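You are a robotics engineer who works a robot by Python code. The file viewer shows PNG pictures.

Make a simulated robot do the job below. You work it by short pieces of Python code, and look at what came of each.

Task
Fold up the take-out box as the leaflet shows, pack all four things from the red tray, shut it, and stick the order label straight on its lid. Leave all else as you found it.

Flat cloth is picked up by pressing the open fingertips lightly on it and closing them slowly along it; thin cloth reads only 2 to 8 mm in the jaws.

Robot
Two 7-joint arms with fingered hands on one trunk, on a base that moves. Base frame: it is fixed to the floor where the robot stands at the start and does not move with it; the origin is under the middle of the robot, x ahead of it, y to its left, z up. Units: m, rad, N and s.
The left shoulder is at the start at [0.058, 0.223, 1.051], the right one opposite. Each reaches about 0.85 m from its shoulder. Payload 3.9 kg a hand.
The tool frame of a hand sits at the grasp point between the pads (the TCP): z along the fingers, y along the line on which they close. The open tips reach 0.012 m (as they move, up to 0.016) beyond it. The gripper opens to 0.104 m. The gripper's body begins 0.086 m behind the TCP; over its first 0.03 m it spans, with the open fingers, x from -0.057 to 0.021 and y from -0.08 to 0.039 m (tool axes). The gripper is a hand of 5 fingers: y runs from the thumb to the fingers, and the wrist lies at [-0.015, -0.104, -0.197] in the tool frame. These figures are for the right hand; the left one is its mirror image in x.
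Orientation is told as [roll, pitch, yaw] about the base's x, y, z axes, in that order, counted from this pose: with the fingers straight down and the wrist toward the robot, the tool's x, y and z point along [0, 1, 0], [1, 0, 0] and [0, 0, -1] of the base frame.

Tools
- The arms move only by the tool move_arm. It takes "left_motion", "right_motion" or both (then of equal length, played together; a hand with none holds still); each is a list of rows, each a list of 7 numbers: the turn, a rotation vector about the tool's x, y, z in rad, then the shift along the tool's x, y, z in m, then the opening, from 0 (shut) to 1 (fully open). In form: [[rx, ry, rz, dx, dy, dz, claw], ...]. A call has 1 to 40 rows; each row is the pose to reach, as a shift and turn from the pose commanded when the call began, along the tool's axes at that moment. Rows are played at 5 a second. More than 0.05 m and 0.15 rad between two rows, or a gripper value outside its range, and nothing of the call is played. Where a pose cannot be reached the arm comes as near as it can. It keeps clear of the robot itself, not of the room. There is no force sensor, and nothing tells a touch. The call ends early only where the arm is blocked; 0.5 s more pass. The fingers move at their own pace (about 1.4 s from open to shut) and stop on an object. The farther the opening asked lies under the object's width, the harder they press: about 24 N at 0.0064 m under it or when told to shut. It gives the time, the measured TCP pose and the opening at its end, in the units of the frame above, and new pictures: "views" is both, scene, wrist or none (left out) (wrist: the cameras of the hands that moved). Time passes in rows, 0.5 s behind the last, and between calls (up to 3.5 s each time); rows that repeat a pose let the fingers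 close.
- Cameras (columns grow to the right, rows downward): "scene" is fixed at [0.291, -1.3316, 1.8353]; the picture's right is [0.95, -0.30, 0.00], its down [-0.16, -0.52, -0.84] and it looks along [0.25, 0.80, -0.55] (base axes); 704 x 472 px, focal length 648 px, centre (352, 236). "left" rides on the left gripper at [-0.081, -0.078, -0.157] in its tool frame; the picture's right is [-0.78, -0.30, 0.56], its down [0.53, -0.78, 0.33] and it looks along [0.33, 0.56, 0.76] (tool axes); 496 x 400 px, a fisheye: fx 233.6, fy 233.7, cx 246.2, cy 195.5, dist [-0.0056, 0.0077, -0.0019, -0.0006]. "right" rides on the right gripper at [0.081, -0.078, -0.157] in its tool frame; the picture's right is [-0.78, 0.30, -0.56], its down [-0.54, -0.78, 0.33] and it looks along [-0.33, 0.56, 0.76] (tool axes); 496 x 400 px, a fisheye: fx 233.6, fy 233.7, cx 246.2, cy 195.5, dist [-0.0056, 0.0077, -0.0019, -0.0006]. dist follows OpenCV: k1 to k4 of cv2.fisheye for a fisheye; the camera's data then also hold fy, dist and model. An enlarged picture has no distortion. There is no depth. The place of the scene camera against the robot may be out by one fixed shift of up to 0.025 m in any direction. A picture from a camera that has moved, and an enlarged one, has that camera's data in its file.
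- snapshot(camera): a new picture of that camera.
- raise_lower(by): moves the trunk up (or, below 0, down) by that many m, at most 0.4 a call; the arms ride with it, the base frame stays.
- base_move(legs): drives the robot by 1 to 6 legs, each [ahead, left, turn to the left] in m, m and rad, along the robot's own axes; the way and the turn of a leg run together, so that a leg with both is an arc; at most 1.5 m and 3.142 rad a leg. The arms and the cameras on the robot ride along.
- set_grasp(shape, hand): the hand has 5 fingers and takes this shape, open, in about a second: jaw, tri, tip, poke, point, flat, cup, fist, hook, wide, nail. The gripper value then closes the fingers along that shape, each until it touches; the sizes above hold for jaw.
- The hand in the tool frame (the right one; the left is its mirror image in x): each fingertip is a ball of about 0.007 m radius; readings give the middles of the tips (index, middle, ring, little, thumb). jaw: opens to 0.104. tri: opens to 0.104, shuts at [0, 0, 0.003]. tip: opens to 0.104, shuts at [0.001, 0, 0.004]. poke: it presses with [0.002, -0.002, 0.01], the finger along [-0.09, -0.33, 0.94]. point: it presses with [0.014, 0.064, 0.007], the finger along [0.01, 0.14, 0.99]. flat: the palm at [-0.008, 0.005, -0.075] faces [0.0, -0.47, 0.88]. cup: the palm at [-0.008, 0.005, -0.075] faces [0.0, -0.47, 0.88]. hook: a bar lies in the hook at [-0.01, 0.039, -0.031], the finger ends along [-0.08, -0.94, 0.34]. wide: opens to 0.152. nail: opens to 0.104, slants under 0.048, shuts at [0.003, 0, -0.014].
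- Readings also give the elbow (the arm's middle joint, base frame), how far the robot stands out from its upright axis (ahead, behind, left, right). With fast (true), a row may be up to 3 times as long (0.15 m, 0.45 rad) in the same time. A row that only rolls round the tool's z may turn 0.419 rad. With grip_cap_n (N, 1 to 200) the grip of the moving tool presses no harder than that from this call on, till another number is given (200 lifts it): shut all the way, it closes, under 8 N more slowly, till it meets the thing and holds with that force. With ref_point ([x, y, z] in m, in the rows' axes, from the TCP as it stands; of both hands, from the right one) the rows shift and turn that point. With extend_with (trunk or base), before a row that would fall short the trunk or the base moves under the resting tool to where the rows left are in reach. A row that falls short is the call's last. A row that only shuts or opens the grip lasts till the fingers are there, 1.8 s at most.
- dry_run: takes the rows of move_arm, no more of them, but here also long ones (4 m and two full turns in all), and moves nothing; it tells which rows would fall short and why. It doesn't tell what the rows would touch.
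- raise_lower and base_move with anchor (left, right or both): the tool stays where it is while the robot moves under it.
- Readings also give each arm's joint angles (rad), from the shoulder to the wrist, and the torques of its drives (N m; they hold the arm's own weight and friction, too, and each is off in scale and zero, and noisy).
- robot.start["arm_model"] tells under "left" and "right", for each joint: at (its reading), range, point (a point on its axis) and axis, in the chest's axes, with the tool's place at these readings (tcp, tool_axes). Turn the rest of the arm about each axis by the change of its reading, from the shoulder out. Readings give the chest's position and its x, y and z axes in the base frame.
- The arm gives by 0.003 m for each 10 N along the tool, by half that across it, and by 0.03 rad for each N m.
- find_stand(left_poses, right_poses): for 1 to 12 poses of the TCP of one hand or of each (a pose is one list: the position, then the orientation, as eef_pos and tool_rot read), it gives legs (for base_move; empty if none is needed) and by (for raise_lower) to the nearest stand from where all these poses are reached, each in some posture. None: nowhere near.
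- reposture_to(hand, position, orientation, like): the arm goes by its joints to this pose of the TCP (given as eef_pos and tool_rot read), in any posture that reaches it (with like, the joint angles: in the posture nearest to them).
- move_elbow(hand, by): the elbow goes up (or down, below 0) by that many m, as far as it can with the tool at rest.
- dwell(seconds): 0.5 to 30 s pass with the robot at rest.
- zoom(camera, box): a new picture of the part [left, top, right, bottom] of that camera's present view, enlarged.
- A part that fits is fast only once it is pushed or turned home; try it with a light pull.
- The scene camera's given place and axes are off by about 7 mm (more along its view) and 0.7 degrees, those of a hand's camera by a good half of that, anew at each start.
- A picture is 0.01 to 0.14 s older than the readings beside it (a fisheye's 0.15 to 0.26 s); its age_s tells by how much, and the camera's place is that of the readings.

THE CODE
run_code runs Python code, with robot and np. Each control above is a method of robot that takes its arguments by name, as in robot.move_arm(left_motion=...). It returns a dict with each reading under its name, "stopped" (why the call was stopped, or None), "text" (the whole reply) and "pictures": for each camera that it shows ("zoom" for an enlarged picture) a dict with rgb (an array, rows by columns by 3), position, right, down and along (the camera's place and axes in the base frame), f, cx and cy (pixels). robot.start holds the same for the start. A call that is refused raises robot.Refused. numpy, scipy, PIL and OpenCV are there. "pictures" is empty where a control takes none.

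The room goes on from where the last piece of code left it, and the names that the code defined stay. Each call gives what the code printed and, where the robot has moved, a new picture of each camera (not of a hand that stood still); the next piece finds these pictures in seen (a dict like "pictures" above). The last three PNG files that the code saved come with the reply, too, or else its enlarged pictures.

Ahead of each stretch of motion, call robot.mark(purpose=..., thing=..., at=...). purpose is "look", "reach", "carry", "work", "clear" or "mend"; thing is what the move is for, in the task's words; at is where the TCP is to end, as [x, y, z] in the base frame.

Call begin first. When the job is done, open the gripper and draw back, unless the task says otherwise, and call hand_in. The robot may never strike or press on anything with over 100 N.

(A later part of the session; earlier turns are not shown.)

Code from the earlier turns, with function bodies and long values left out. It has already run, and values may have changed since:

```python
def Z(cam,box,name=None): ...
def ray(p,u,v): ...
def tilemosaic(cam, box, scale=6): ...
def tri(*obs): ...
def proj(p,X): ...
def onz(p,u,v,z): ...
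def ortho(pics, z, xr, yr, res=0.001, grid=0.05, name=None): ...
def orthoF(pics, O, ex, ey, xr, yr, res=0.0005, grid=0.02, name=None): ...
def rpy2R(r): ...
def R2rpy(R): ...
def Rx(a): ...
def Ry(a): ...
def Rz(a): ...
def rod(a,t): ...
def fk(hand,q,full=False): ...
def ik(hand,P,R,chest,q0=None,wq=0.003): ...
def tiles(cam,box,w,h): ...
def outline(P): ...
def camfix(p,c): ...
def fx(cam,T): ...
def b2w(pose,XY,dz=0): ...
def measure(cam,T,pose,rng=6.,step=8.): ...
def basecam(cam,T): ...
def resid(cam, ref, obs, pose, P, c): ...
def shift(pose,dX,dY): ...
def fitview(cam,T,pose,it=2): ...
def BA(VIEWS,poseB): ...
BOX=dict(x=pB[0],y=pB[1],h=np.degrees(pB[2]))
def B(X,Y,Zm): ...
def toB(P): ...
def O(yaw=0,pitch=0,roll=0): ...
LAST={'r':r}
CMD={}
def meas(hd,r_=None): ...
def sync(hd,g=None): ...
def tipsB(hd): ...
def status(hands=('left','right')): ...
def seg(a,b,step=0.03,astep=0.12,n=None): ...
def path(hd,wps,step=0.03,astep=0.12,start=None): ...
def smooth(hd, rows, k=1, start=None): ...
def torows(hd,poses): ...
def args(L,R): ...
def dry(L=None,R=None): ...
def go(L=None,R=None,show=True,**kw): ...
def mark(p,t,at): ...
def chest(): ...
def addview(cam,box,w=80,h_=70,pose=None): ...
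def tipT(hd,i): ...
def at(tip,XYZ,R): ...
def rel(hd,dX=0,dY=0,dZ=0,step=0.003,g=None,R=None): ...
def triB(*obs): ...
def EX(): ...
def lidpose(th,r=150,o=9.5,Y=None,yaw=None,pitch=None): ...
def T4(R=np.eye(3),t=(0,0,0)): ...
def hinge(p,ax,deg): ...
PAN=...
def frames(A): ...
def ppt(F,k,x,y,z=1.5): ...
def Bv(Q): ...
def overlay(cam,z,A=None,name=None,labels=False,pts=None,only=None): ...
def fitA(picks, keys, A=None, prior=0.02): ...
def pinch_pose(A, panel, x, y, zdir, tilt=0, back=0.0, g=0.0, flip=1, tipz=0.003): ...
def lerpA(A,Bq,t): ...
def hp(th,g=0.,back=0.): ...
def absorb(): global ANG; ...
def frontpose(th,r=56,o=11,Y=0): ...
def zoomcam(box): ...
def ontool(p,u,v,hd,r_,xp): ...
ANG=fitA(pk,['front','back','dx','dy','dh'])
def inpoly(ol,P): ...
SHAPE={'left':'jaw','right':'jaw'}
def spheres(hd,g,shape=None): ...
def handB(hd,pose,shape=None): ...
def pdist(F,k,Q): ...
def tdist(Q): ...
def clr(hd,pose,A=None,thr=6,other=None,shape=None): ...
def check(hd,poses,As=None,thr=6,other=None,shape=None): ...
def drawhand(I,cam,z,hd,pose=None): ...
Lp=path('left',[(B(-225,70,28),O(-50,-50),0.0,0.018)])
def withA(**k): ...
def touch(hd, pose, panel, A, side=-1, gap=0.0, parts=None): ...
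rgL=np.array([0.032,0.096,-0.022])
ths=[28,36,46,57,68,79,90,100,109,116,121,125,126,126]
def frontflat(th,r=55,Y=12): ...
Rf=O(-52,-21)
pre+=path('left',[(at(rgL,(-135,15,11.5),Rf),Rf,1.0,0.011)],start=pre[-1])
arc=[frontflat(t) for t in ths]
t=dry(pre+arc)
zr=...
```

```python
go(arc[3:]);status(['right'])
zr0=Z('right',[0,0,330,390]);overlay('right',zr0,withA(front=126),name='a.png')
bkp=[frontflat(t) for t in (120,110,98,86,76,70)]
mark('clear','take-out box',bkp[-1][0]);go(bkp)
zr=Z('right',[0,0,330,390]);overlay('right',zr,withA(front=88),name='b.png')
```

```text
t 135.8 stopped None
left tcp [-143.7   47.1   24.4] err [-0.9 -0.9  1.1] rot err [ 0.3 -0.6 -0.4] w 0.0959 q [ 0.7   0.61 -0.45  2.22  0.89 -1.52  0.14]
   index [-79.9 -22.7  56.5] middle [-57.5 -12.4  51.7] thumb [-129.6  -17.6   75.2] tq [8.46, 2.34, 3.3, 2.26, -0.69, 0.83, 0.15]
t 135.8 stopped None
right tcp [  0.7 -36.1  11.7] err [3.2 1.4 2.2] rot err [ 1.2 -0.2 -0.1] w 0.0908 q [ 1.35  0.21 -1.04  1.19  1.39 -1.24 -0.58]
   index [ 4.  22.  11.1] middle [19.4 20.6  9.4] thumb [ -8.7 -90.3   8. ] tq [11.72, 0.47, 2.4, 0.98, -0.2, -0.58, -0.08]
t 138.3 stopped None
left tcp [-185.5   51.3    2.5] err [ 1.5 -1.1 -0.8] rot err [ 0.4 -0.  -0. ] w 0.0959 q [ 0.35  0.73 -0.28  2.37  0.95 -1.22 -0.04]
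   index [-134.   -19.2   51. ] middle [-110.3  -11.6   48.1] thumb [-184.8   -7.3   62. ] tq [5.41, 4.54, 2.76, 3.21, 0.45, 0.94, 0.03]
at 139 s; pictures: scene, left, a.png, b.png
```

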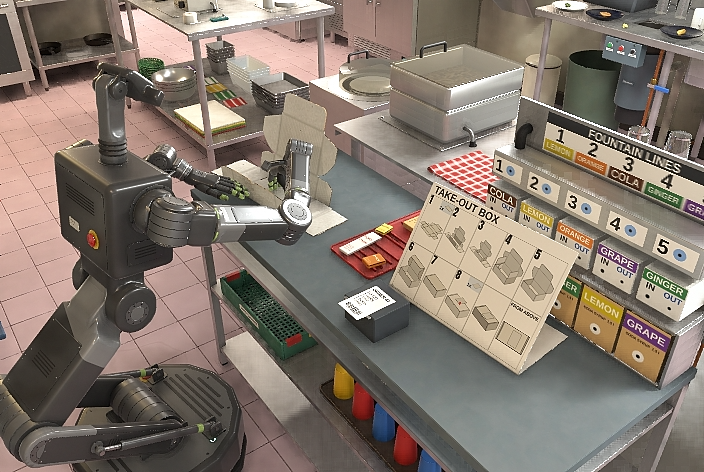

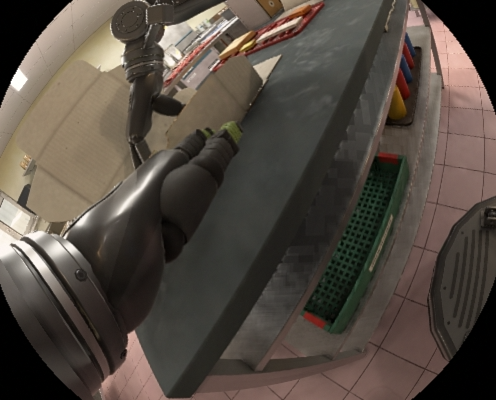

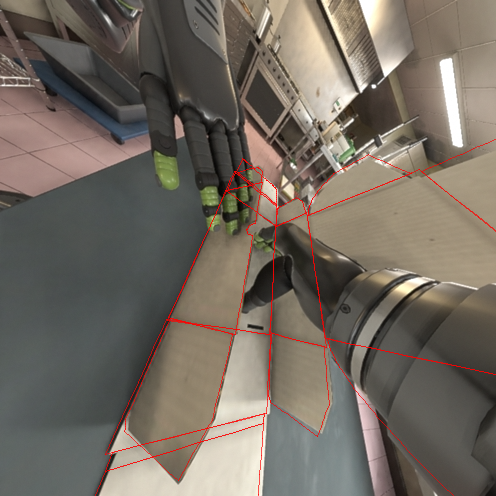

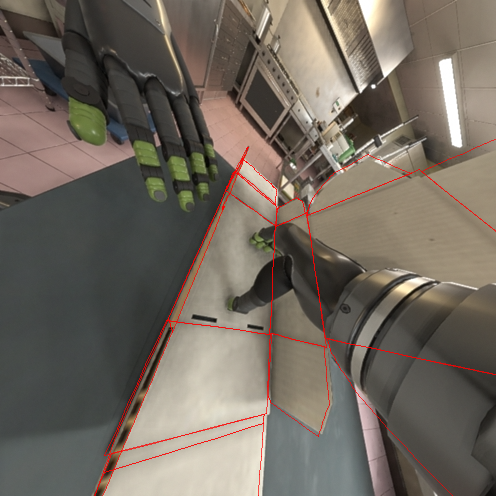

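```python
ANG['front']=88.;ANG['dx']=0.8
ixL=np.array([-0.0115,0.095,-0.023]);mdL=np.array([0.0105,0.105,-0.0185])
def earpose(hd,ear,al,yaw,pitch,r=52,h=32,tip=None,parts=None,A0=None,g=None):
    A=dict(A0 or ANG);A[ear]=al;F=frames(A);s=1 if ear[-1]=='L' else -1
    q=ppt(F,ear,(-1 if ear[1]=='f' else 1)*(74.3+h),s*(115+r));R=O(yaw,pitch)
    return touch(hd,(at(tip,q,R),R,CMD[hd][2] if g is None else g),ear,A,parts=parts),A
als=[0,10,22,35,48,61,74,87,99,109,117,122,124,124]
E1=[earpose('left','efL',a,np.interp(a,[0,60,124],[-28,-62,-98]),-6,r=np.interp(a,[0,60,124],[50,58,66]),tip=mdL,parts=('index','middle','ring','little')) for a in als]
R1=E1[0][0][1];p0=E1[0][0][0]-Rz(BOX['h'])@[0.014,0,0]
pre=smooth('left',path('left',[(at(mdL,(-122,90,42),O(-40,-12)),O(-40,-12),1.0,0.03),(p0-Rz(BOX['h'])@[0.008,0.01,0],R1,1.0,0.03)]))
check('left',pre);check('left',[e[0] for e in E1],[e[1] for e in E1]);dry(pre+[e[0] for e in E1])
print([toB(e[0][0]+e[0][1]@mdL).round(0) for e in E1])
A2=withA(efL=86)
E2=[earpose('left','ebL',a,np.interp(a,[0,40,124],[-62,-66,-80]),-8,r=np.interp(a,[0,40,80,124],[54,54,66,76]),tip=ixL,parts=('index','middle','ring','little'),A0=A2) for a in als]
check('left',[e[0] for e in E2],[e[1] for e in E2]);print([toB(e[0][0]+e[0][1]@ixL).round(0) for e in E2])
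q=np.array(LAST['r']['left_joint angles'])
for e in E1[::3]+E2[::3]:
    q,er,mg=ik('left',e[0][0],e[0][1],chest(),q);print(round(er,3),round(mg,2),q.round(2))
```

```text
0 [-181.  204.    4.] {'efL': 'ring_tip 0, middle_tip 1'}
1 [-167.  215.    4.] {'efL': 'middle_tip 0, ring_tip 1'}
2 [-149.  226.    4.] {'efL': 'middle_tip 0, ring_tip 3'}
3 [-128.  234.    5.] {'efL': 'middle_tip -0'}
4 [-107.  238.    5.] {'efL': 'middle_tip -0'}
5 [-85. 238.   6.] {'efL': 'middle_tip 0'}
6 [-65. 234.   6.] {'efL': 'middle_tip 0'}
7 [-47. 226.   6.] {'efL': 'middle_tip -0'}
8 [-32. 216.   6.] {'efL': 'middle_tip 0, index_tip 4'}
9 [-22. 206.   6.] {'efL': 'middle_tip 0, index_tip 3'}
10 [-15. 197.   6.] {'efL': 'middle_tip 0, index_tip 1'}
11 [-12. 192.   6.] {'efL': 'middle_tip 0, index_tip 0'}
12 [-10. 190.   6.] {'efL': 'index_tip 0, middle_tip 0'}
13 [-10. 190.   6.] {'efL': 'index_tip 0, middle_tip 0'}
every row is in reach
left fingertips at the last pose, as now bent (base frame): [[0.531, 0.598, 0.831], [0.556, 0.595, 0.826], [0.575, 0.61, 0.831], [0.588, 0.638, 0.84], [0.492, 0.629, 0.849]]
[array([-86., 165.,  33.]), array([-76., 167.,  33.]), array([-64., 168.,  34.]), array([-51., 166.,  34.]), array([-39., 160.,  35.]), array([-29., 152.,  35.]), array([-20., 141.,  35.]), array([-14., 128.,  36.]), array([-11., 115.,  36.]), array([-11., 104.,  36.]), array([-12.,  94.,  36.]), array([-14.,  89.,  36.]), array([-14.,  87.,  36.]), array([-14.,  87.,  36.])]
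0 [ 70. 255.  -7.] {'ebL': 'index 0'}
1 [ 57. 257.  -4.] {'ebL': 'index 0, index_tip 5'}
2 [ 43. 256.  -1.] {'ebL': 'index 0, index_tip 1'}
3 [ 32. 252.   1.] {'ebL': 'index_tip 0, index 1'}
4 [ 22. 248.   4.] {'ebL': 'index_tip -0, index 5'}
5 [ 13. 242.   6.] {'ebL': 'index_tip -0'}
6 [  6. 232.   8.] {'ebL': 'index_tip -0, middle_tip 4'}
7 [  1. 222.  10.] {'ebL': 'middle_tip 0, index_tip 3'}
8 [ -1. 213.  11.] {'efL': 'index_tip 5', 'ebL': 'middle_tip -0'}
9 [ -2. 204.  11.] {'efL': 'index_tip 0, index 1', 'ebL': 'middle_tip -0'}
10 [ -2. 196.  12.] {'efL': 'index -2, index_tip 2', 'ebL': 'middle_tip 0, ring_tip 4'}
11 [ -1. 190.  12.] {'efL': 'index -3', 'ebL': 'middle_tip 0, ring_tip 1'}
12 [ -1. 188.  12.] {'efL': 'index -4, thumb_tip 6', 'ebL': 'middle_tip 0, ring_tip 0'}
13 [ -1. 188.  12.] {'efL': 'index -4, thumb_tip 6', 'ebL': 'middle_tip 0, ring_tip 0'}
[array([103., 169.,  29.]), array([ 88., 171.,  32.]), array([ 72., 170.,  35.]), array([ 59., 165.,  37.]), array([ 47., 160.,  40.]), array([ 34., 153.,  42.]), array([ 23., 142.,  44.]), array([ 16., 131.,  46.]), array([ 10., 122.,  47.]), array([  6., 113.,  47.]), array([  4., 105.,  48.]), array([ 4., 99., 48.]), array([ 4., 96., 48.]), array([ 4., 96., 48.])]
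0.0 0.25 [ 0.15  0.89  0.13  2.26  1.08 -1.3  -0.03]
0.0 0.58 [ 0.45  0.85  0.01  1.87  1.37 -1.42 -0.56]
0.0 0.34 [ 0.85  0.7  -0.19  1.4   1.44 -1.67 -1.03]
0.0 0.17 [ 1.14  0.53 -0.36  0.98  1.4  -1.84 -1.41]
0.0 0.12 [ 1.25  0.45 -0.43  0.8   1.38 -1.89 -1.58]
0.0 0.43 [ 1.36  0.46 -0.38  0.46  1.3  -1.49 -1.39]
0.0 0.43 [ 1.19  0.56 -0.34  0.82  1.36 -1.58 -1.26]
0.0 0.36 [ 1.12  0.59 -0.34  0.98  1.41 -1.65 -1.23]
0.0 0.32 [ 1.12  0.56 -0.36  1.02  1.42 -1.69 -1.25]
0.0 0.31 [ 1.13  0.53 -0.37  1.02  1.42 -1.7  -1.26]
at 141 s; pictures: scene
```

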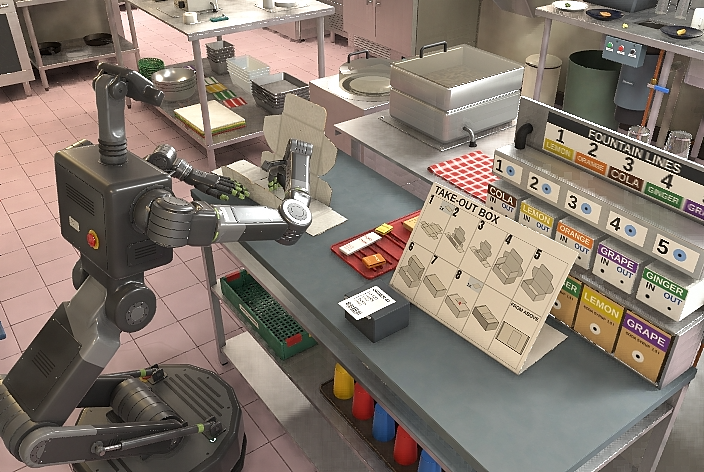

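```python
E1=[earpose('left','efL',a,np.interp(a,[0,60,124],[-28,-62,-94]),-6,r=np.interp(a,[0,60,124],[50,56,62]),h=30,tip=mdL,parts=('index','middle','ring','little')) for a in als]
Rp=rel('right',0,0,-1.2,0.002)
mark('work','take-out box',E1[-1][0][0])
go(pre+[e[0] for e in E1],Rp)
zr0=Z('right',[160,20,330,190]);overlay('right',zr0,E1[-1][1],name='a.png');zl0=Z('left',[170,30,370,230]);overlay('left',zl0,E1[-1][1],name='b.png')
```

```text
t 147.2 stopped None
left tcp [-18.5 193.6   4.2] err [1.4 0.4 0. ] rot err [ 0.1 -0.   0. ] w 0.0959 q [ 1.21  0.56 -0.53  0.96  1.53 -1.8  -1.45]
   index [-37.6 101.2  37.8] middle [-15.2  89.4  34.3] thumb [-61.8 145.   56.5] tq [12.43, 2.08, 2.54, 3.57, 1.6, -0.04, 0.06]
right tcp [  0.7 -35.9  11.4] err [3.2 1.6 3.1] rot err [ 1.2 -0.3 -0.1] w 0.09 q [ 1.35  0.22 -1.04  1.21  1.39 -1.24 -0.58]
   index [ 4.  22.3 10.8] middle [19.4 20.8  9.1] thumb [ -8.9 -90.7   9.9] tq [11.24, 0.15, 2.04, 0.93, -0.21, -0.66, 0.04]
at 149 s; pictures: scene, left, a.png, b.png
```

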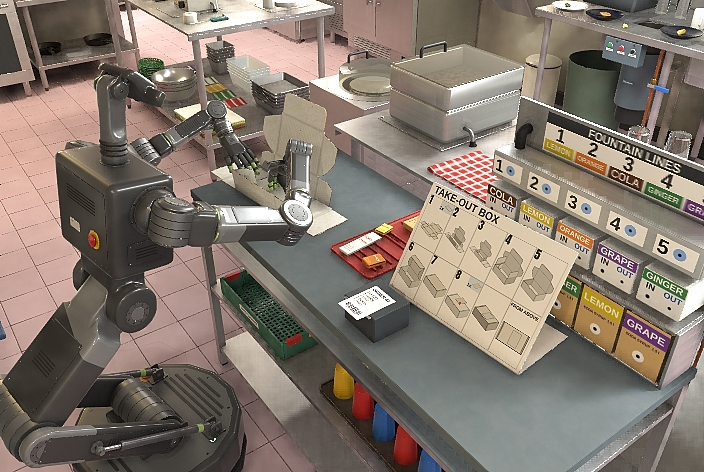

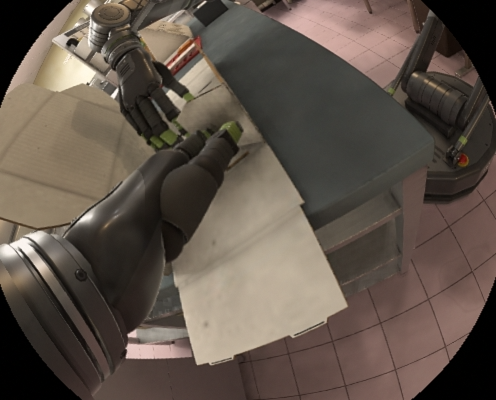

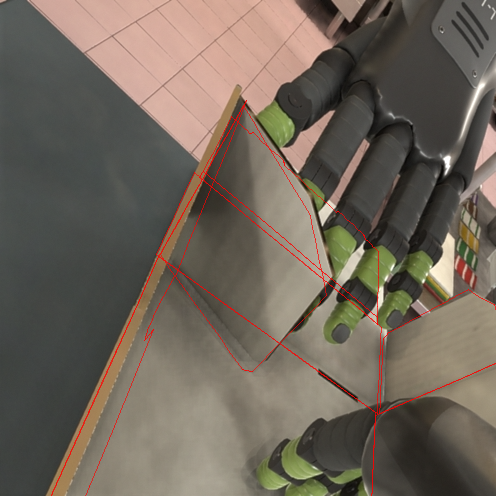

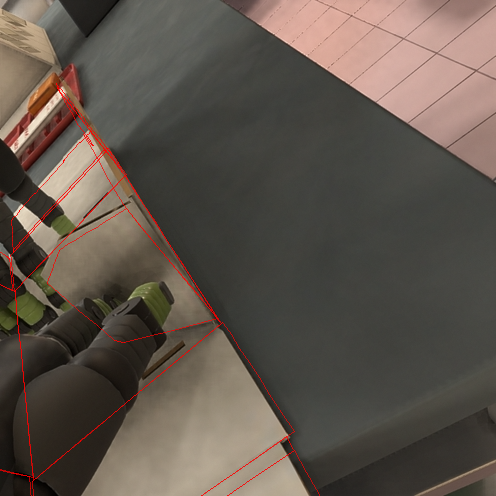

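```python
E2=[earpose('left','ebL',a,np.interp(a,[0,40,124],[-62,-66,-80]),-8,r=np.interp(a,[0,40,80,124],[54,54,63,70]),h=30,tip=ixL,parts=('index','middle','ring','little'),A0=A2) for a in als]
R2=E2[0][0][1]
pre=smooth('left',path('left',[(at(ixL,(-28,150,38),O(-88,-7)),O(-88,-7),1.0,0.018),(at(ixL,(10,205,36),O(-72,-8)),O(-72,-8),1.0,0.025),(at(ixL,(85,212,32),R2),R2,1.0,0.025),(at(ixL,(108,196,30),R2),R2,1.0,0.015),(at(ixL,(110,174,28),R2),R2,1.0,0.012)]))
check('left',pre,[A2]*len(pre));t=dry(pre+[e[0] for e in E2]);assert t.startswith('every')
mark('reach','take-out box',pre[-1][0])
go(pre)
zr=Z('right',[160,20,380,190]);overlay('right',zr,A2,name='a.png');zl=Z('left',[170,30,400,260]);overlay('left',zl,A2,name='b.png')
```

```text
0 [-20. 209.   4.] {'efL': 'index_tip -10, middle -9, middle_tip -4'}
1 [-20. 226.   4.] {'efL': 'middle_tip -6, index_tip 6'}
every row is in reach
left fingertips at the last pose, as now bent (base frame): [[0.57, 0.616, 0.837], [0.594, 0.62, 0.833], [0.608, 0.641, 0.837], [0.612, 0.673, 0.846], [0.523, 0.634, 0.854]]
t 154.0 stopped None
left tcp [ 72.  282.   -3.9] err [-5.5 22.3  4.1] rot err [ 0.2  0.2 -0.3] w 0.0002 q [ 1.52  0.45 -0.53  0.16  1.39 -1.48 -1.57]
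   index [102.5 195.6  29.2] middle [129.4 196.7  29.5] thumb [ 59.9 219.3  50. ] tq [13.81, 0.91, 0.63, 4.22, 1.45, -0.12, 0.09]
at 156 s; pictures: scene, left, a.png, b.png
```

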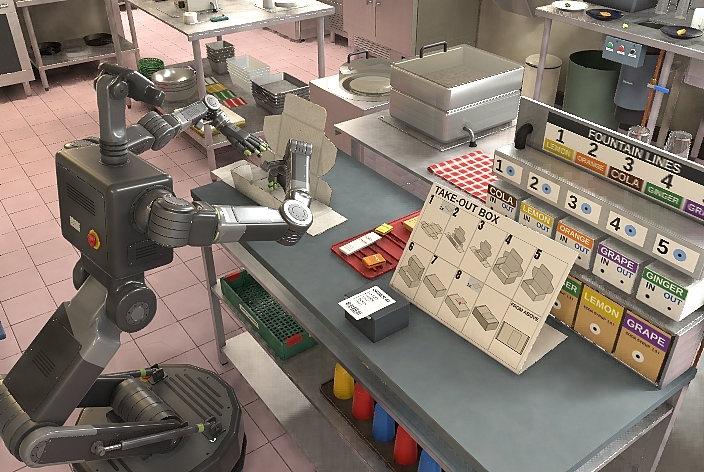

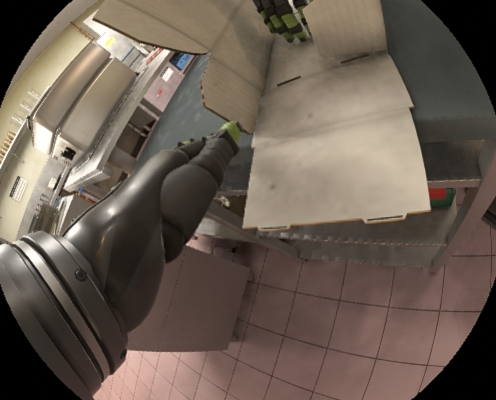

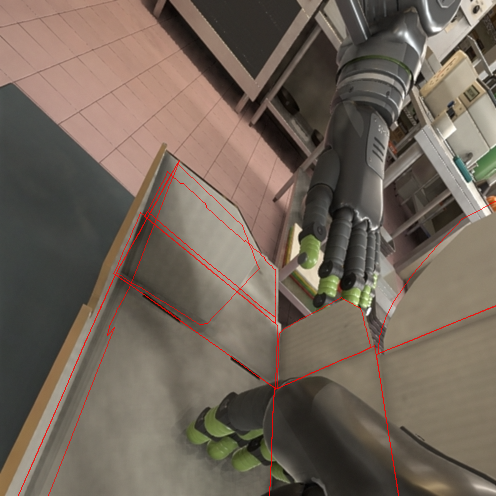

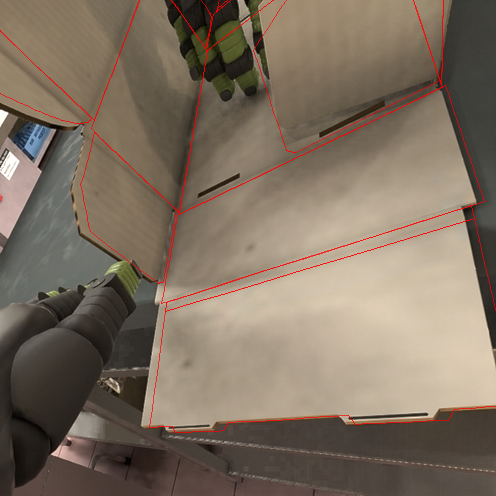

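```python
print(LAST['r']['text'][-700:]);sync('left')
pk=[('right',zr,u,v,k,x,y) for u,v,k,x,y in [(164,144,'front',-152.3,115),(84,305,'front',-152.3,10.6),(237,203,'efL',-147.2,160),(261,266,'efL',-134,185),(143,293,'floor',-54,111.8),(180,320,'floor',-23.5,111.8),(231,357,'floor',23.5,111.8),(258,376,'floor',54,111.8),(275,388,'floor',74.5,116),(379,350,'back',152.7,115),(278,270,'inL',68.4,279.4),(280,328,'ebL',79,183)]]
pk+=[('left',zl,u,v,k,x,y) for u,v,k,x,y in [(319,136,'floor',-23.5,111.8),(385,103,'floor',-54,111.8),(198,194,'floor',54,111.8),(240,176,'floor',23.5,111.8),(142,425,'inL',68.4,279.4),(474,205,'sideL',-75.4,196.5),(440,88,'floor',-74.5,116),(294,143,'efL',-77,181),(79,231,'ebL',134,185),(72,186,'ebL',147.3,160),(156,282,'ebL',77,181),(83,125,'back',152.7,115)]]
ANG=fitA(pk,['front','back','efL','ebL','dx','dy','dh'],A2)
overlay('right',zr,name='a.png');overlay('left',zl,name='b.png')
```

```text
6, 1.869]
right_width: 0.0891
right_shape: jaw
right_fingertips: [[0.0054, 0.058, 0.0019], [-0.01, 0.0588, 0.0038], [-0.0282, 0.0584, 0.0003], [-0.0429, 0.0565, -0.0174], [0.0013, -0.0556, 0.0001]]
right_joint angles: [1.347, 0.218, -1.037, 1.206, 1.388, -1.232, -0.574]
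right_joint torques: [11.16, 0.55, 1.82, 0.79, -0.33, -0.77, -0.05]
right_elbow: [0.5696, 0.1075, 0.9338]
left joints allow a turn about the tool's z of: [0.0, 0.0]
trunk travel left (down, up): [-0.175, 0.216]
robot x, y, heading: [0.1231, 0.1752, 0.501]
stands out: [0.764, 0.423, 0.538, 0.356]
chest position: [0.1397, 0.1907, 1.0567]
chest axes: [[0.8665, 0.4699, -0.1687], [-0.4769, 0.879, -0.001], [0.1478, 0.0814, 0.9857]]
{'front': np.float64(81.2), 'back': np.float64(76.9), 'efL': np.float64(87.6), 'ebL': np.float64(-0.4), 'dx': np.float64(1.0), 'dy': np.float64(0.9), 'dh': np.float64(-0.6)} res [ 1.8 14.1  2.5  6.8  2.9  2.7  2.6  3.4  1.3  1.1  1.3  5.6  3.4  3.2
  4.6  3.2  2.5  1.6  0.6  2.5  4.1  2.8  3.2  4.8]
at 156 s; pictures: a.png, b.png
```

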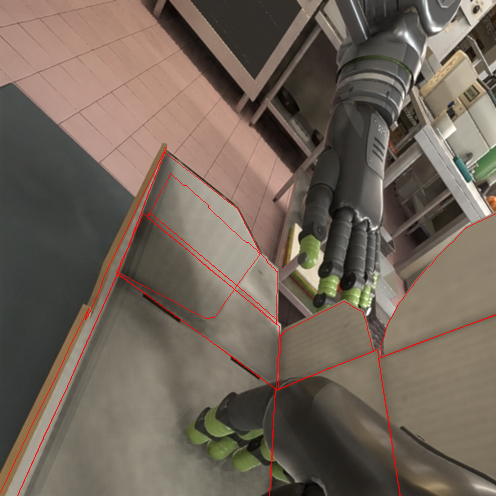

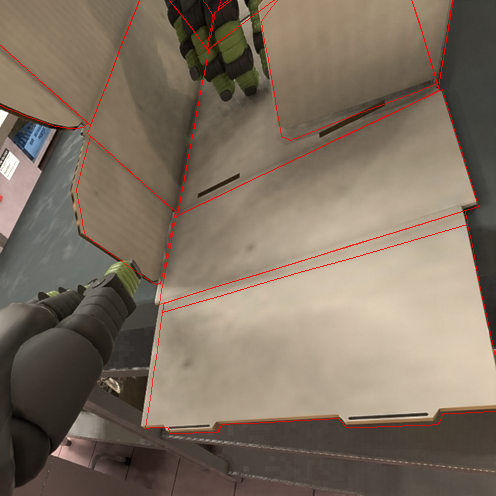

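```python
absorb();A2=dict(ANG)
def ebpath(back):
    return [earpose('left','ebL',a,np.interp(a,[0,40,124],[-48,-56,-74]),-5,r=np.interp(a,[0,40,80,124],[55,54,61,68]),h=np.interp(a,[0,50,124],[42,42,16]),tip=ixL,parts=('index','middle','ring','little'),A0=withA(back=np.interp(a,[0,60,124],[79,back-2,back]))) for a in als]
E2=ebpath(86);R2=E2[0][0][1];print([toB(e[0][0]+e[0][1]@ixL).round(0) for e in E2])
p0=E2[0][0][0]+Rz(BOX['h'])@[0.003,0.003,0]
pre=path('left',[(at(ixL,(104,194,36),R2),R2,1.0,0.015),(p0,R2,1.0,0.01)])
check('left',pre,[A2]*len(pre));check('left',[e[0] for e in E2],[e[1] for e in E2]);t=dry(pre+[e[0] for e in E2])
q=np.array(LAST['r']['left_joint angles'])
for e in pre+[e[0] for e in E2[::3]]:
    q,er,mg=ik('left',e[0],e[1],chest(),q);print(round(er,3),round(mg,2),q.round(2))
```

```text
[array([111., 170.,  37.]), array([ 94., 173.,  41.]), array([ 75., 171.,  44.]), array([ 58., 165.,  46.]), array([ 45., 160.,  47.]), array([ 33., 152.,  44.]), array([ 23., 141.,  40.]), array([ 16., 128.,  36.]), array([ 11., 120.,  32.]), array([  8., 113.,  28.]), array([  5., 106.,  25.]), array([  4., 101.,  23.]), array([ 4., 99., 22.]), array([ 4., 99., 22.])]
4 [ 57. 257.   6.] {'ebL': 'index 5'}
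5 [ 61. 250.   6.] {'ebL': 'index 3'}
0 [ 58. 247.   6.] {'ebL': 'index 0'}
1 [ 43. 251.  10.] {'ebL': 'index 0'}
2 [ 28. 252.  13.] {'ebL': 'index 0, index_tip 4'}
3 [ 14. 248.  15.] {'ebL': 'index 0, index_tip 0'}
4 [  5. 244.  16.] {'ebL': 'index_tip -0, index 3'}
5 [ -3. 238.  13.] {'ebL': 'index_tip 0'}
6 [ -8. 229.   9.] {'ebL': 'index_tip 0'}
7 [-11. 218.   5.] {'ebL': 'index_tip 0, middle_tip 1'}
8 [-12. 211.   0.] {'ebL': 'middle_tip 0, index_tip 5'}
9 [-12. 204.  -3.] {'efL': 'index_tip 4, index 4', 'ebL': 'middle_tip 0'}
10 [-12. 198.  -6.] {'efL': 'index 0, index_tip 3', 'ebL': 'middle_tip 0, ring_tip 6'}
11 [-11. 193.  -8.] {'efL': 'index -2, index_tip 5', 'ebL': 'middle_tip -0, ring_tip 3'}
12 [-10. 191.  -9.] {'efL': 'index -2, thumb_tip 5', 'ebL': 'middle_tip -0, ring_tip 2'}
13 [-10. 191.  -9.] {'efL': 'index -2, thumb_tip 5', 'ebL': 'middle_tip -0, ring_tip 2'}
every row is in reach
left fingertips at the last pose, as now bent (base frame): [[0.565, 0.616, 0.81], [0.59, 0.623, 0.81], [0.601, 0.643, 0.813], [0.603, 0.675, 0.823], [0.518, 0.627, 0.832]]
0.0 0.54 [ 1.34  0.55 -0.5   0.57  1.41 -1.45 -1.28]
0.0 0.6 [ 1.25  0.6  -0.49  0.78  1.39 -1.41 -1.1 ]
0.0 0.64 [ 1.19  0.64 -0.49  0.93  1.36 -1.37 -0.95]
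0.0 0.64 [ 1.19  0.63 -0.49  0.92  1.35 -1.36 -0.94]
0.0 0.65 [ 1.2   0.62 -0.5   0.92  1.34 -1.36 -0.93]
0.0 0.65 [ 1.21  0.6  -0.5   0.92  1.34 -1.35 -0.92]
0.0 0.66 [ 1.19  0.61 -0.5   0.95  1.34 -1.35 -0.9 ]
0.0 0.57 [ 1.1   0.7  -0.47  1.13  1.42 -1.44 -0.92]
0.0 0.51 [ 1.07  0.71 -0.47  1.2   1.48 -1.5  -1.  ]
0.0 0.47 [ 1.07  0.66 -0.5   1.17  1.5  -1.54 -1.09]
0.0 0.46 [ 1.09  0.63 -0.52  1.14  1.5  -1.55 -1.14]
at 158 s; pictures: scene
```

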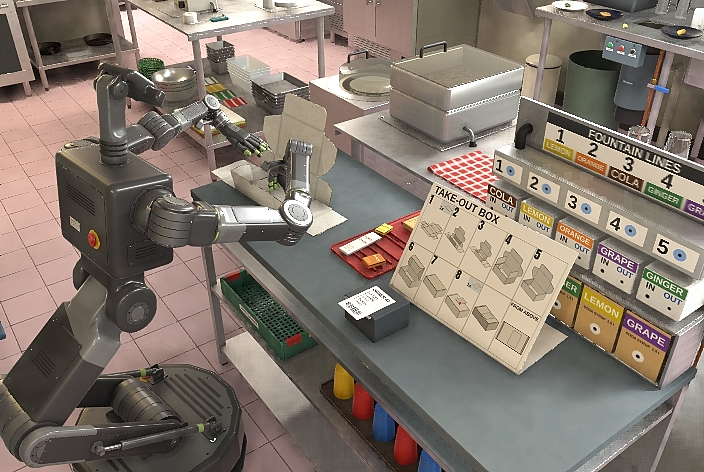

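```python
def ebpath(back):
    return [earpose('left','ebL',a,np.interp(a,[0,40,124],[-48,-56,-76]),-5,r=np.interp(a,[0,40,80,124],[55,54,59,62]),h=np.interp(a,[0,50,124],[42,42,16]),tip=ixL,parts=('index','middle','ring','little'),A0=withA(back=np.interp(a,[0,60,124],[79,back-2,back]))) for a in als]
E2=ebpath(86);check('left',[e[0] for e in E2[8:]],[e[1] for e in E2[8:]])
mark('work','take-out box',E2[-1][0][0])
go(pre+[e[0] for e in E2])
zr0=Z('right',[160,20,380,190]);overlay('right',zr0,E2[-1][1],name='a.png')
R3=E2[-1][0][1]
out=path('left',[(at(ixL,(3,135,22),R3),R3,1.0,0.012),(at(ixL,(-5,200,28),R3),R3,1.0,0.025)])
mark('clear','take-out box',out[-1][0]);go(out)
A3=withA(ebL=87);zr=Z('right',[160,20,380,190]);overlay('right',zr,A3,name='b.png');zl=Z('left',[170,0,400,230]);overlay('left',zl,A3,name='c.png')
```

```text
0 [ -6. 212.   0.] {'ebL': 'middle_tip 0'}
1 [ -5. 207.  -3.] {'ebL': 'middle_tip 0'}
2 [ -4. 201.  -6.] {'efL': 'index 5', 'ebL': 'middle_tip 0, ring_tip 5'}
3 [ -3. 197.  -8.] {'efL': 'index 4', 'ebL': 'middle_tip -0, ring_tip 2'}
4 [ -2. 196.  -9.] {'efL': 'index 4', 'ebL': 'middle_tip 0, ring_tip 1'}
5 [ -2. 196.  -9.] {'efL': 'index 4', 'ebL': 'middle_tip 0, ring_tip 1'}
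t 163.3 stopped None
left tcp [ -3.4 195.4  -9.6] err [-1.  -0.3 -0.6] rot err [ 0.2 -0.1  0.5] w 0.0002 q [ 1.12  0.61 -0.51  1.08  1.49 -1.58 -1.19]
   index [  6.9 102.9  19. ] middle [32.4 98.2 18.2] thumb [-28.9 134.7  41.7] tq [12.19, 2.57, 2.89, 3.92, 1.49, 0.21, 0.08]
t 165.8 stopped None
left tcp [-17.1 291.3  -3.5] err [-0.8 -1.4 -0.4] rot err [ 0.1 -0.1  0.3] w 0.0002 q [ 1.18  0.7  -0.47  0.86  1.52 -1.69 -1.42]
   index [ -6.6 200.1  24.8] middle [ 18.4 193.9  24.4] thumb [-42.8 230.7  47.9] tq [11.72, 4.28, 2.53, 3.65, 1.39, 0.01, 0.08]
at 167 s; pictures: scene, left, a.png, b.png, c.png
```

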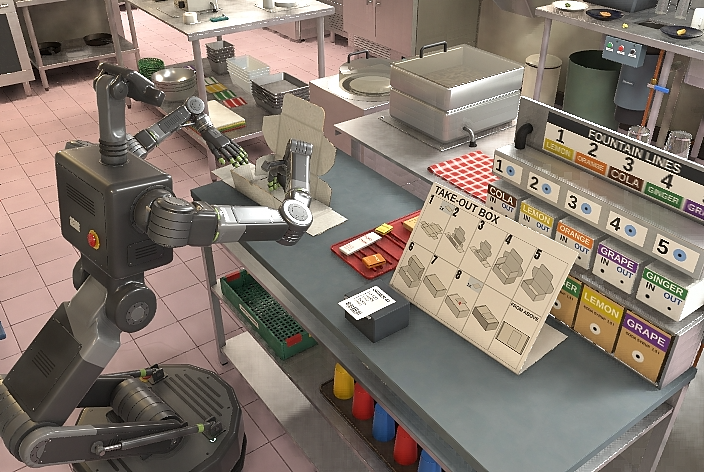

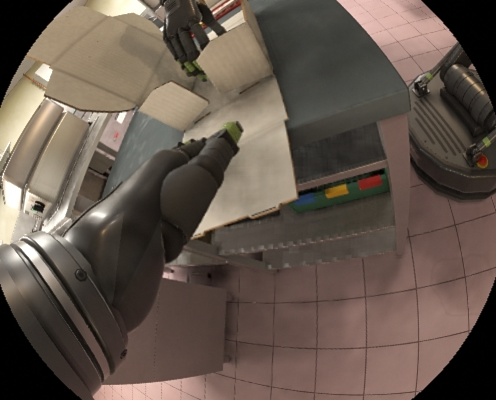

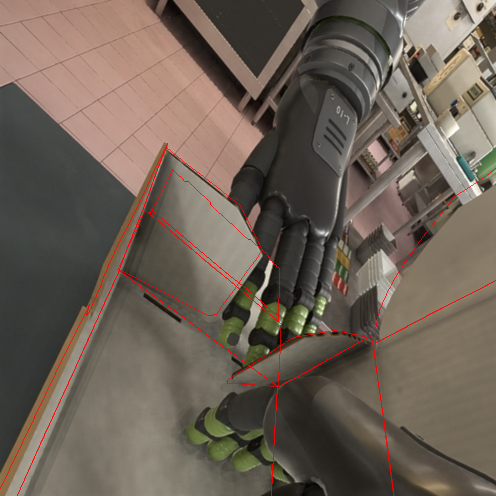

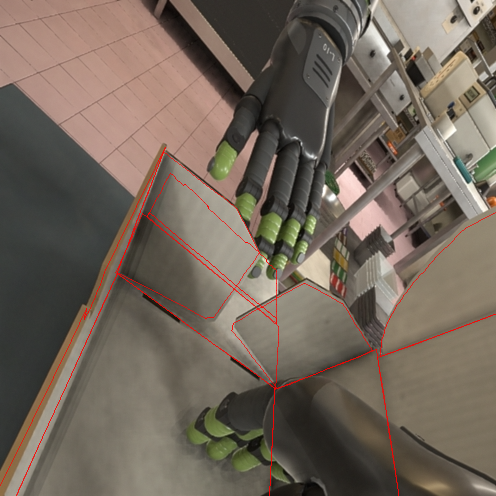

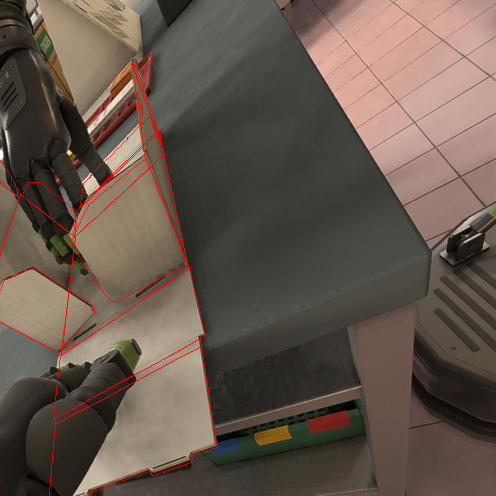

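```python
ANG['ebL']=87.
def sideA(s,th,ph,A0=None):
    A=dict(A0 or ANG);A['side'+s]=th;A['rim'+s]=ph/2;A['in'+s]=ph/2;return A
def paneldist(A,k1,k2):
    F=frames(A);ol=PAN[k1][3];Q=np.array([ppt(F,k1,*q) for q in ol+[ol[0]]]);Q=np.concatenate([np.linspace(a,b,12) for a,b in zip(Q[:-1],Q[1:])]);return (pdist(F,k2,Q)-1.5).min()
print([(th,round(paneldist(sideA('L',th,6),'inL','dustL'),1)) for th in range(40,95,10)],[(th,round(paneldist(sideA('L',th,6),'sideL','dustL'),1)) for th in range(60,95,10)])
def sideflat(hd,s,th,ph,yaw,pitch,y=250,x=0):
    A=sideA(s,th,ph);sg=1 if s=='L' else -1;F=frames(A);R=O(yaw,pitch);tip=mdL*[sg,1,1]
    return touch(hd,(at(tip,ppt(F,'in'+s,x,sg*y),R),R,1.0),'in'+s,A),A
seq=[(1,0),(6,2),(13,4),(21,6),(30,6),(39,6),(48,6),(57,6),(66,6),(74,6),(82,6),(88,8),(90,18),(90,32),(90,47),(90,62),(90,77),(90,91),(90,102),(90,110),(90,110)]
S1=[sideflat('left','L',th,ph,np.interp(th+ph,[0,96,200],[-58,-74,-80]),np.interp(th+ph,[0,60,100,200],[-24,-17,-10,8]),y=np.interp(th+ph,[0,96,200],[246,250,255])) for th,ph in seq]
R1=S1[0][0][1];t0=toB(S1[0][0][0]+R1@mdL)
pre=smooth('left',path('left',[(at(mdL,(-22,302,22),O(-64,-16)),O(-64,-16),1.0,0.028),(at(mdL,(-26,302,-22),R1),R1,1.0,0.015),(at(mdL,(t0[0],t0[1],-20),R1),R1,1.0,0.018)]))
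PR=CMD['right'][0];Rp=path('right',[(PR+[0,0,0.007],None,None,0.01),(PR+Rz(BOX['h'])@[0.002,-0.016,0.007],None,None,0.01),(PR+Rz(BOX['h'])@[0.002,-0.016,0.0],None,None,0.004)])
check('left',pre);check('left',[e[0] for e in S1],[e[1] for e in S1],other=[Rp[-1]]);dry(pre+[e[0] for e in S1],Rp)
print([toB(e[0][0]+e[0][1]@mdL).round(0) for e in S1]);print([clr('right',Rp[-1],sideA('L',90,p),thr=15).get('inL') for p in (70,90,110,130)])
```

```text
[(40, np.float64(58.1)), (50, np.float64(41.6)), (60, np.float64(23.5)), (70, np.float64(15.6)), (80, np.float64(14.9)), (90, np.float64(16.6))] [(60, np.float64(31.1)), (70, np.float64(20.4)), (80, np.float64(13.3)), (90, np.float64(12.2))]
10 [-62. 330. -80.] {'inL': 'middle 2, index 3'}
11 [-56. 316. -79.] {'inL': 'middle -4, index -2, ring 5'}
0 [-56. 316. -81.] {'inL': 'middle 0, index 2'}
1 [-55. 320. -61.] {'inL': 'middle 0, index 1'}
2 [-53. 320. -36.] {'inL': 'middle 0, index 1, index_tip 3'}
3 [-52. 318. -12.] {'inL': 'index_tip 0, middle_tip 1, middle 1'}
4 [-50. 312.   9.] {'inL': 'index_tip -0, middle_tip 1, middle 3'}
5 [-48. 303.  29.] {'inL': 'index_tip 0, middle_tip 0, middle 5'}
6 [-47. 292.  47.] {'inL': 'middle_tip -0, index_tip 0'}
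7 [-45. 278.  62.] {'inL': 'middle_tip -0, index_tip 1'}
8 [-43. 263.  76.] {'inL': 'middle_tip -0, index_tip 2'}
9 [-41. 248.  86.] {'inL': 'middle_tip -0, index_tip 3'}
10 [-39. 231.  93.] {'inL': 'middle_tip -0, index_tip 4'}
11 [-38. 218.  98.] {'inL': 'middle_tip 0, index_tip 4'}
12 [-37. 206. 102.] {'inL': 'middle_tip 0, index_tip 5'}
13 [-36. 195. 104.] {'inL': 'middle_tip 0, index_tip 6'}
14 [-35. 184. 103.] {'inL': 'middle_tip 0'}
15 [-33. 175.  99.] {'inL': 'middle_tip 0'}
16 [-32. 167.  93.] {'inL': 'middle_tip 0, index_tip 6'}
17 [-31. 163.  85.] {'inL': 'middle_tip -0, ring_tip 4, index_tip 5'}
18 [-30. 162.  78.] {'inL': 'middle_tip 0, ring_tip 2, index_tip 4'}
19 [-29. 163.  73.] {'inL': 'middle_tip 0, ring_tip 0, index_tip 4'}
20 [-29. 163.  73.] {'inL': 'middle_tip 0, ring_tip 0, index_tip 4'}
every row is in reach
left fingertips at the last pose, as now bent (base frame): [[0.554, 0.576, 0.868], [0.579, 0.577, 0.866], [0.594, 0.596, 0.873], [0.6, 0.625, 0.888], [0.513, 0.585, 0.901]]
right fingertips at the last pose, as now bent (base frame): [[0.605, 0.53, 0.794], [0.621, 0.536, 0.792], [0.638, 0.541, 0.796], [0.653, 0.543, 0.814], [0.644, 0.423, 0.794]]
[array([  0., 246., -22.]), array([  0., 248.,  -3.]), array([  0., 247.,  20.]), array([ -0., 241.,  43.]), array([ -0., 234.,  62.]), array([  0., 223.,  80.]), array([ -0., 209.,  96.]), array([  0., 193., 110.]), array([ -0., 175., 121.]), array([  0., 158., 128.]), array([  0., 140., 133.]), array([  0., 125., 135.]), array([  0., 111., 136.]), array([ -0.,  98., 134.]), array([  0.,  86., 128.]), array([ -0.,  75., 119.]), array([  0.,  66., 108.]), array([-0., 61., 95.]), array([-0., 60., 85.]), array([ 0., 59., 77.]), array([ 0., 59., 77.])]
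[None, None, None, None]
at 170 s; pictures: scene
```

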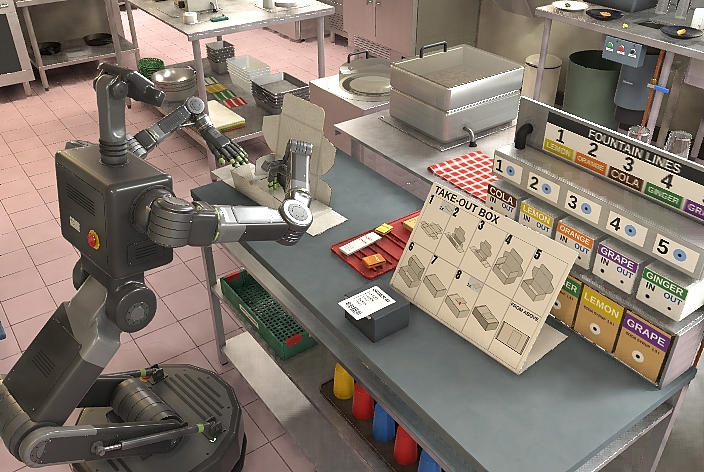

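```python
pre=smooth('left',path('left',[(at(mdL,(-24,306,22),O(-64,-16)),O(-64,-16),1.0,0.028),(at(mdL,(-28,306,-28),R1),R1,1.0,0.017),(at(mdL,(t0[0],t0[1],-27),R1),R1,1.0,0.02)]))
check('left',pre)
mark('reach','take-out box',pre[-1][0]);go(pre,Rp)
mark('work','take-out box',S1[12][0][0]);go([e[0] for e in S1[:13]])
zr=Z('right',[130,0,380,230]);overlay('right',zr,S1[12][1],name='a.png');zl=Z('left',[170,50,420,300]);overlay('left',zl,S1[12][1],name='b.png');zs=Z('scene',[205,110,345,215]);overlay('scene',zs,S1[12][1],name='c.png')
```

```text
12 [-56. 316. -86.] {'inL': 'middle 2, index 4'}
t 173.4 stopped None
left tcp [-58.  315.1 -85.7] err [-2.4 -1.   0.7] rot err [0.3 0.1 0. ] w 0.0002 q [ 0.7   0.78 -0.16  0.99  1.79 -1.4  -1.48]
   index [-26.2 243.5 -30.5] middle [ -2.5 245.1 -26.3] thumb [-74.5 265.9 -20.3] tq [8.81, 8.28, 3.07, 3.66, 1.79, -0.13, 0.02]
right tcp [ -0.8 -51.5  12.1] err [0.3 2.9 3.8] rot err [1.5 0.1 0.4] w 0.1006 q [ 1.34  0.26 -1.04  1.22  1.43 -1.23 -0.61]
   index [ 1.5  6.7 11.9] middle [17.8  6.9 10.4] thumb [  -8.6 -111.2    8.9] tq [11.33, 2.46, 2.23, -0.3, -1.26, -0.26, -0.06]
t 177.4 stopped None
left tcp [-37.4 205.7  99.7] err [-0.6  0.1 -2.2] rot err [ 0.1 -0.1  0.1] w 0.0002 q [ 1.19  0.73 -0.44  1.29  1.63 -1.7  -0.97]
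   index [-24.9 117.  134.1] middle [  0.3 108.7 140.1] thumb [-62.8 147.8 154.3] tq [11.62, 2.43, 3.05, 3.18, 1.36, 0.46, 0.08]
at 179 s; pictures: scene, right, left, a.png, b.png, c.png
```

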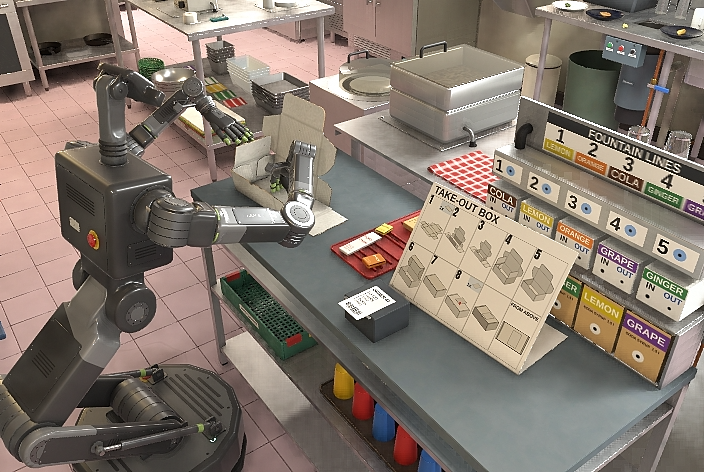

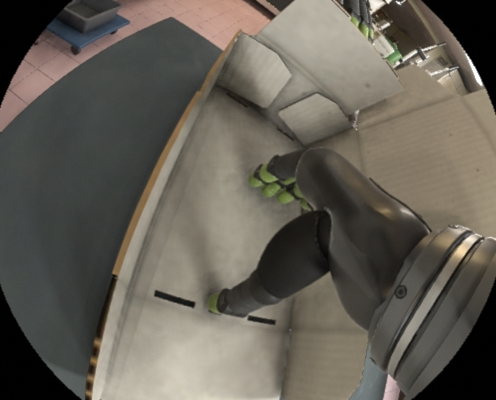

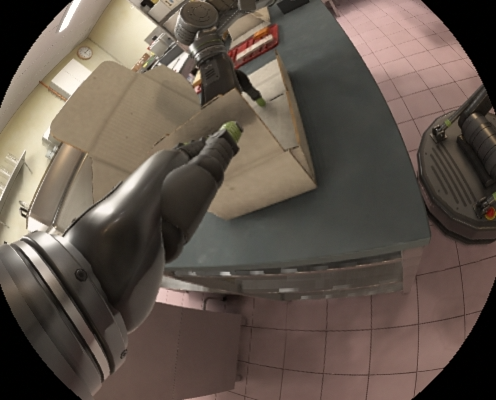

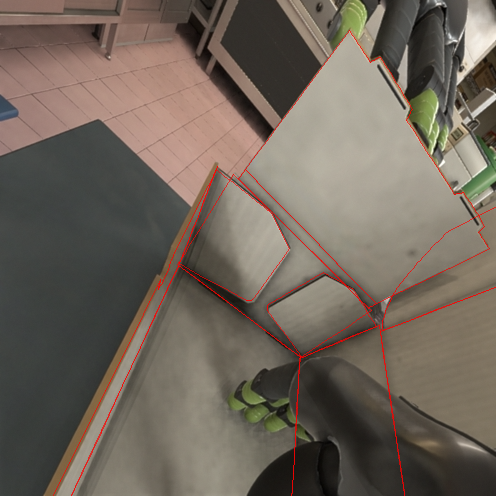

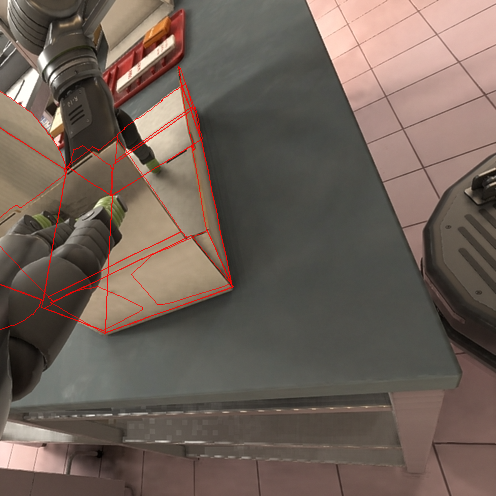

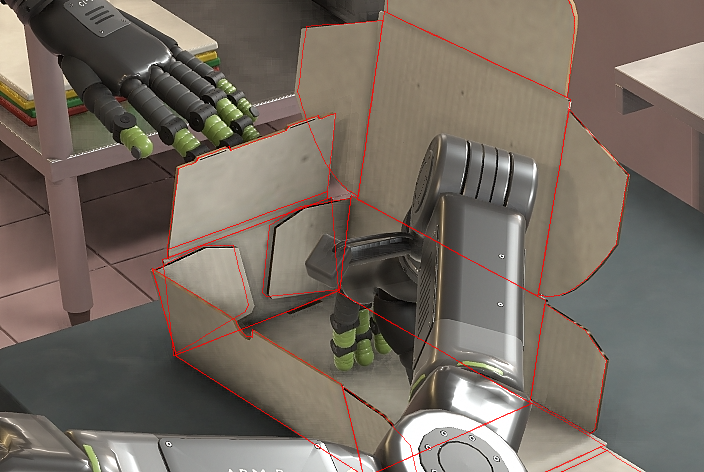

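```python
mark('work','take-out box',S1[-1][0][0]);go([e[0] for e in S1[13:]])
zr=Z('right',[170,0,380,200],'a.png');overlay('right',zr,S1[-1][1],name='b.png');zs=Z('scene',[215,130,315,205],'c.png')
```

```text
t 182.3 stopped None
left tcp [-29.5 161.7  74.9] err [-0.6 -0.8  1.7] rot err [-0.9 -0.7  0.1] w 0.0002 q [ 1.29  0.61 -0.63  1.31  1.44 -1.76 -0.92]
   index [-24.   62.7  86.6] middle [-0.2 55.5 83.7] thumb [-57.9  93.9 114.5] tq [10.15, 1.18, 2.0, 2.7, 0.47, -0.12, 0.03]
at 184 s; pictures: scene, left, a.png, b.png, c.png
```

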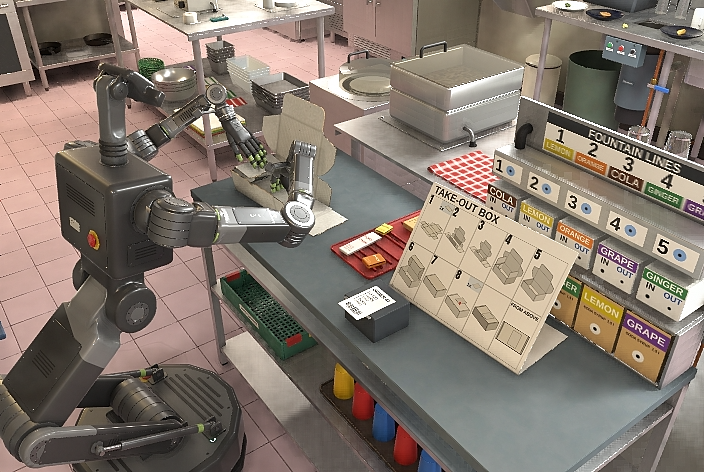

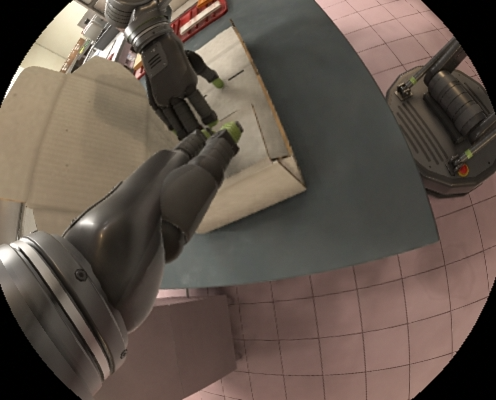

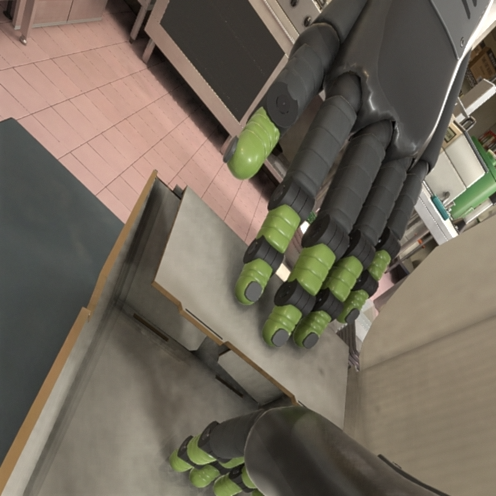

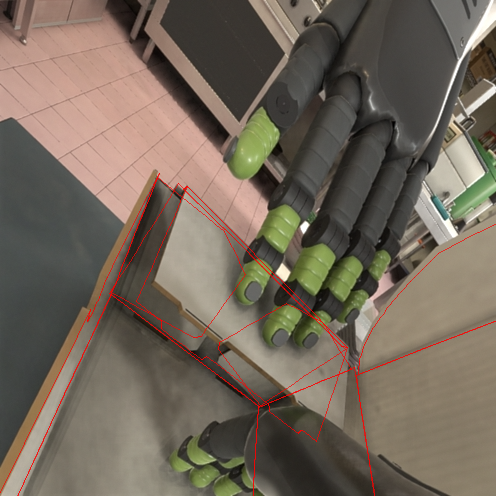

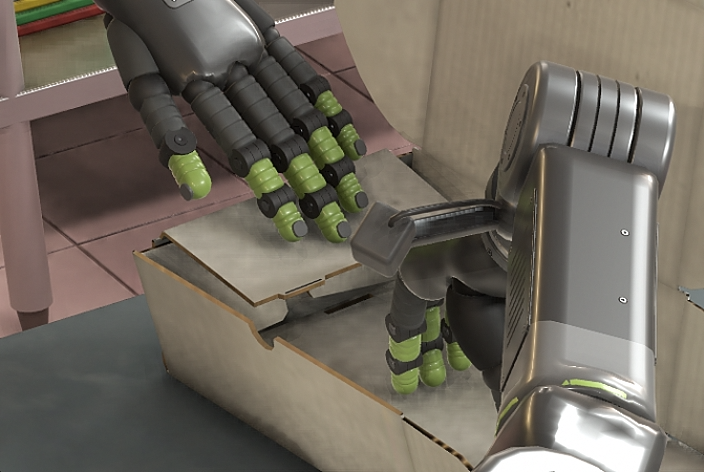

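```python
Rj=O(-84,-8)
Lp=smooth('left',path('left',[(at(mdL,(0,60,112),O(-80,5)),O(-80,5),1.0,0.016),(at(mdL,(0,72,160),O(-82,-2)),O(-82,-2),1.0,0.02),(at(mdL,(0,70,200),Rj),Rj,1.0,0.02)]))
check('left',Lp,[sideA('L',62,65)]*len(Lp));print(clr('left',Lp[-1],sideA('L',62,65),20,CMD['right'],'jaw'))
t=dry(Lp);assert t.startswith('every')
mark('clear','take-out box',Lp[-1][0]);go(Lp)
zs=Z('scene',[215,110,335,205],'a.png');zr=Z('right',[170,0,400,200],'b.png');zl=Z('left',[170,100,400,330],'c.png')
```

```text
0 [-29. 163.  88.] {'inL': 'thumb -10, ring -8, little -8'}
1 [-28. 164. 103.] {'inL': 'little -9, little_tip -3, thumb_tip -0'}
2 [-27. 168. 120.] {'inL': 'little_tip -1'}
{}
every row is in reach
left fingertips at the last pose, as now bent (base frame): [[0.55, 0.584, 0.994], [0.576, 0.587, 0.99], [0.59, 0.606, 0.994], [0.596, 0.637, 1.003], [0.505, 0.605, 1.011]]
t 187.9 stopped None
left tcp [-23.1 169.4 167. ] err [-2.  -0.3 -0.1] rot err [ 0.2 -0.1  0.2] w 0.0962 q [ 1.45  0.63 -0.59  1.12  1.7  -1.81 -1.02]
   index [-25.8  76.7 205.2] middle [ -1.4  69.7 202.1] thumb [-57.5 115.8 220.9] tq [12.69, 1.03, 2.99, 2.6, 1.28, 0.25, 0.09]
at 190 s; pictures: scene, left, a.png, b.png, c.png
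```

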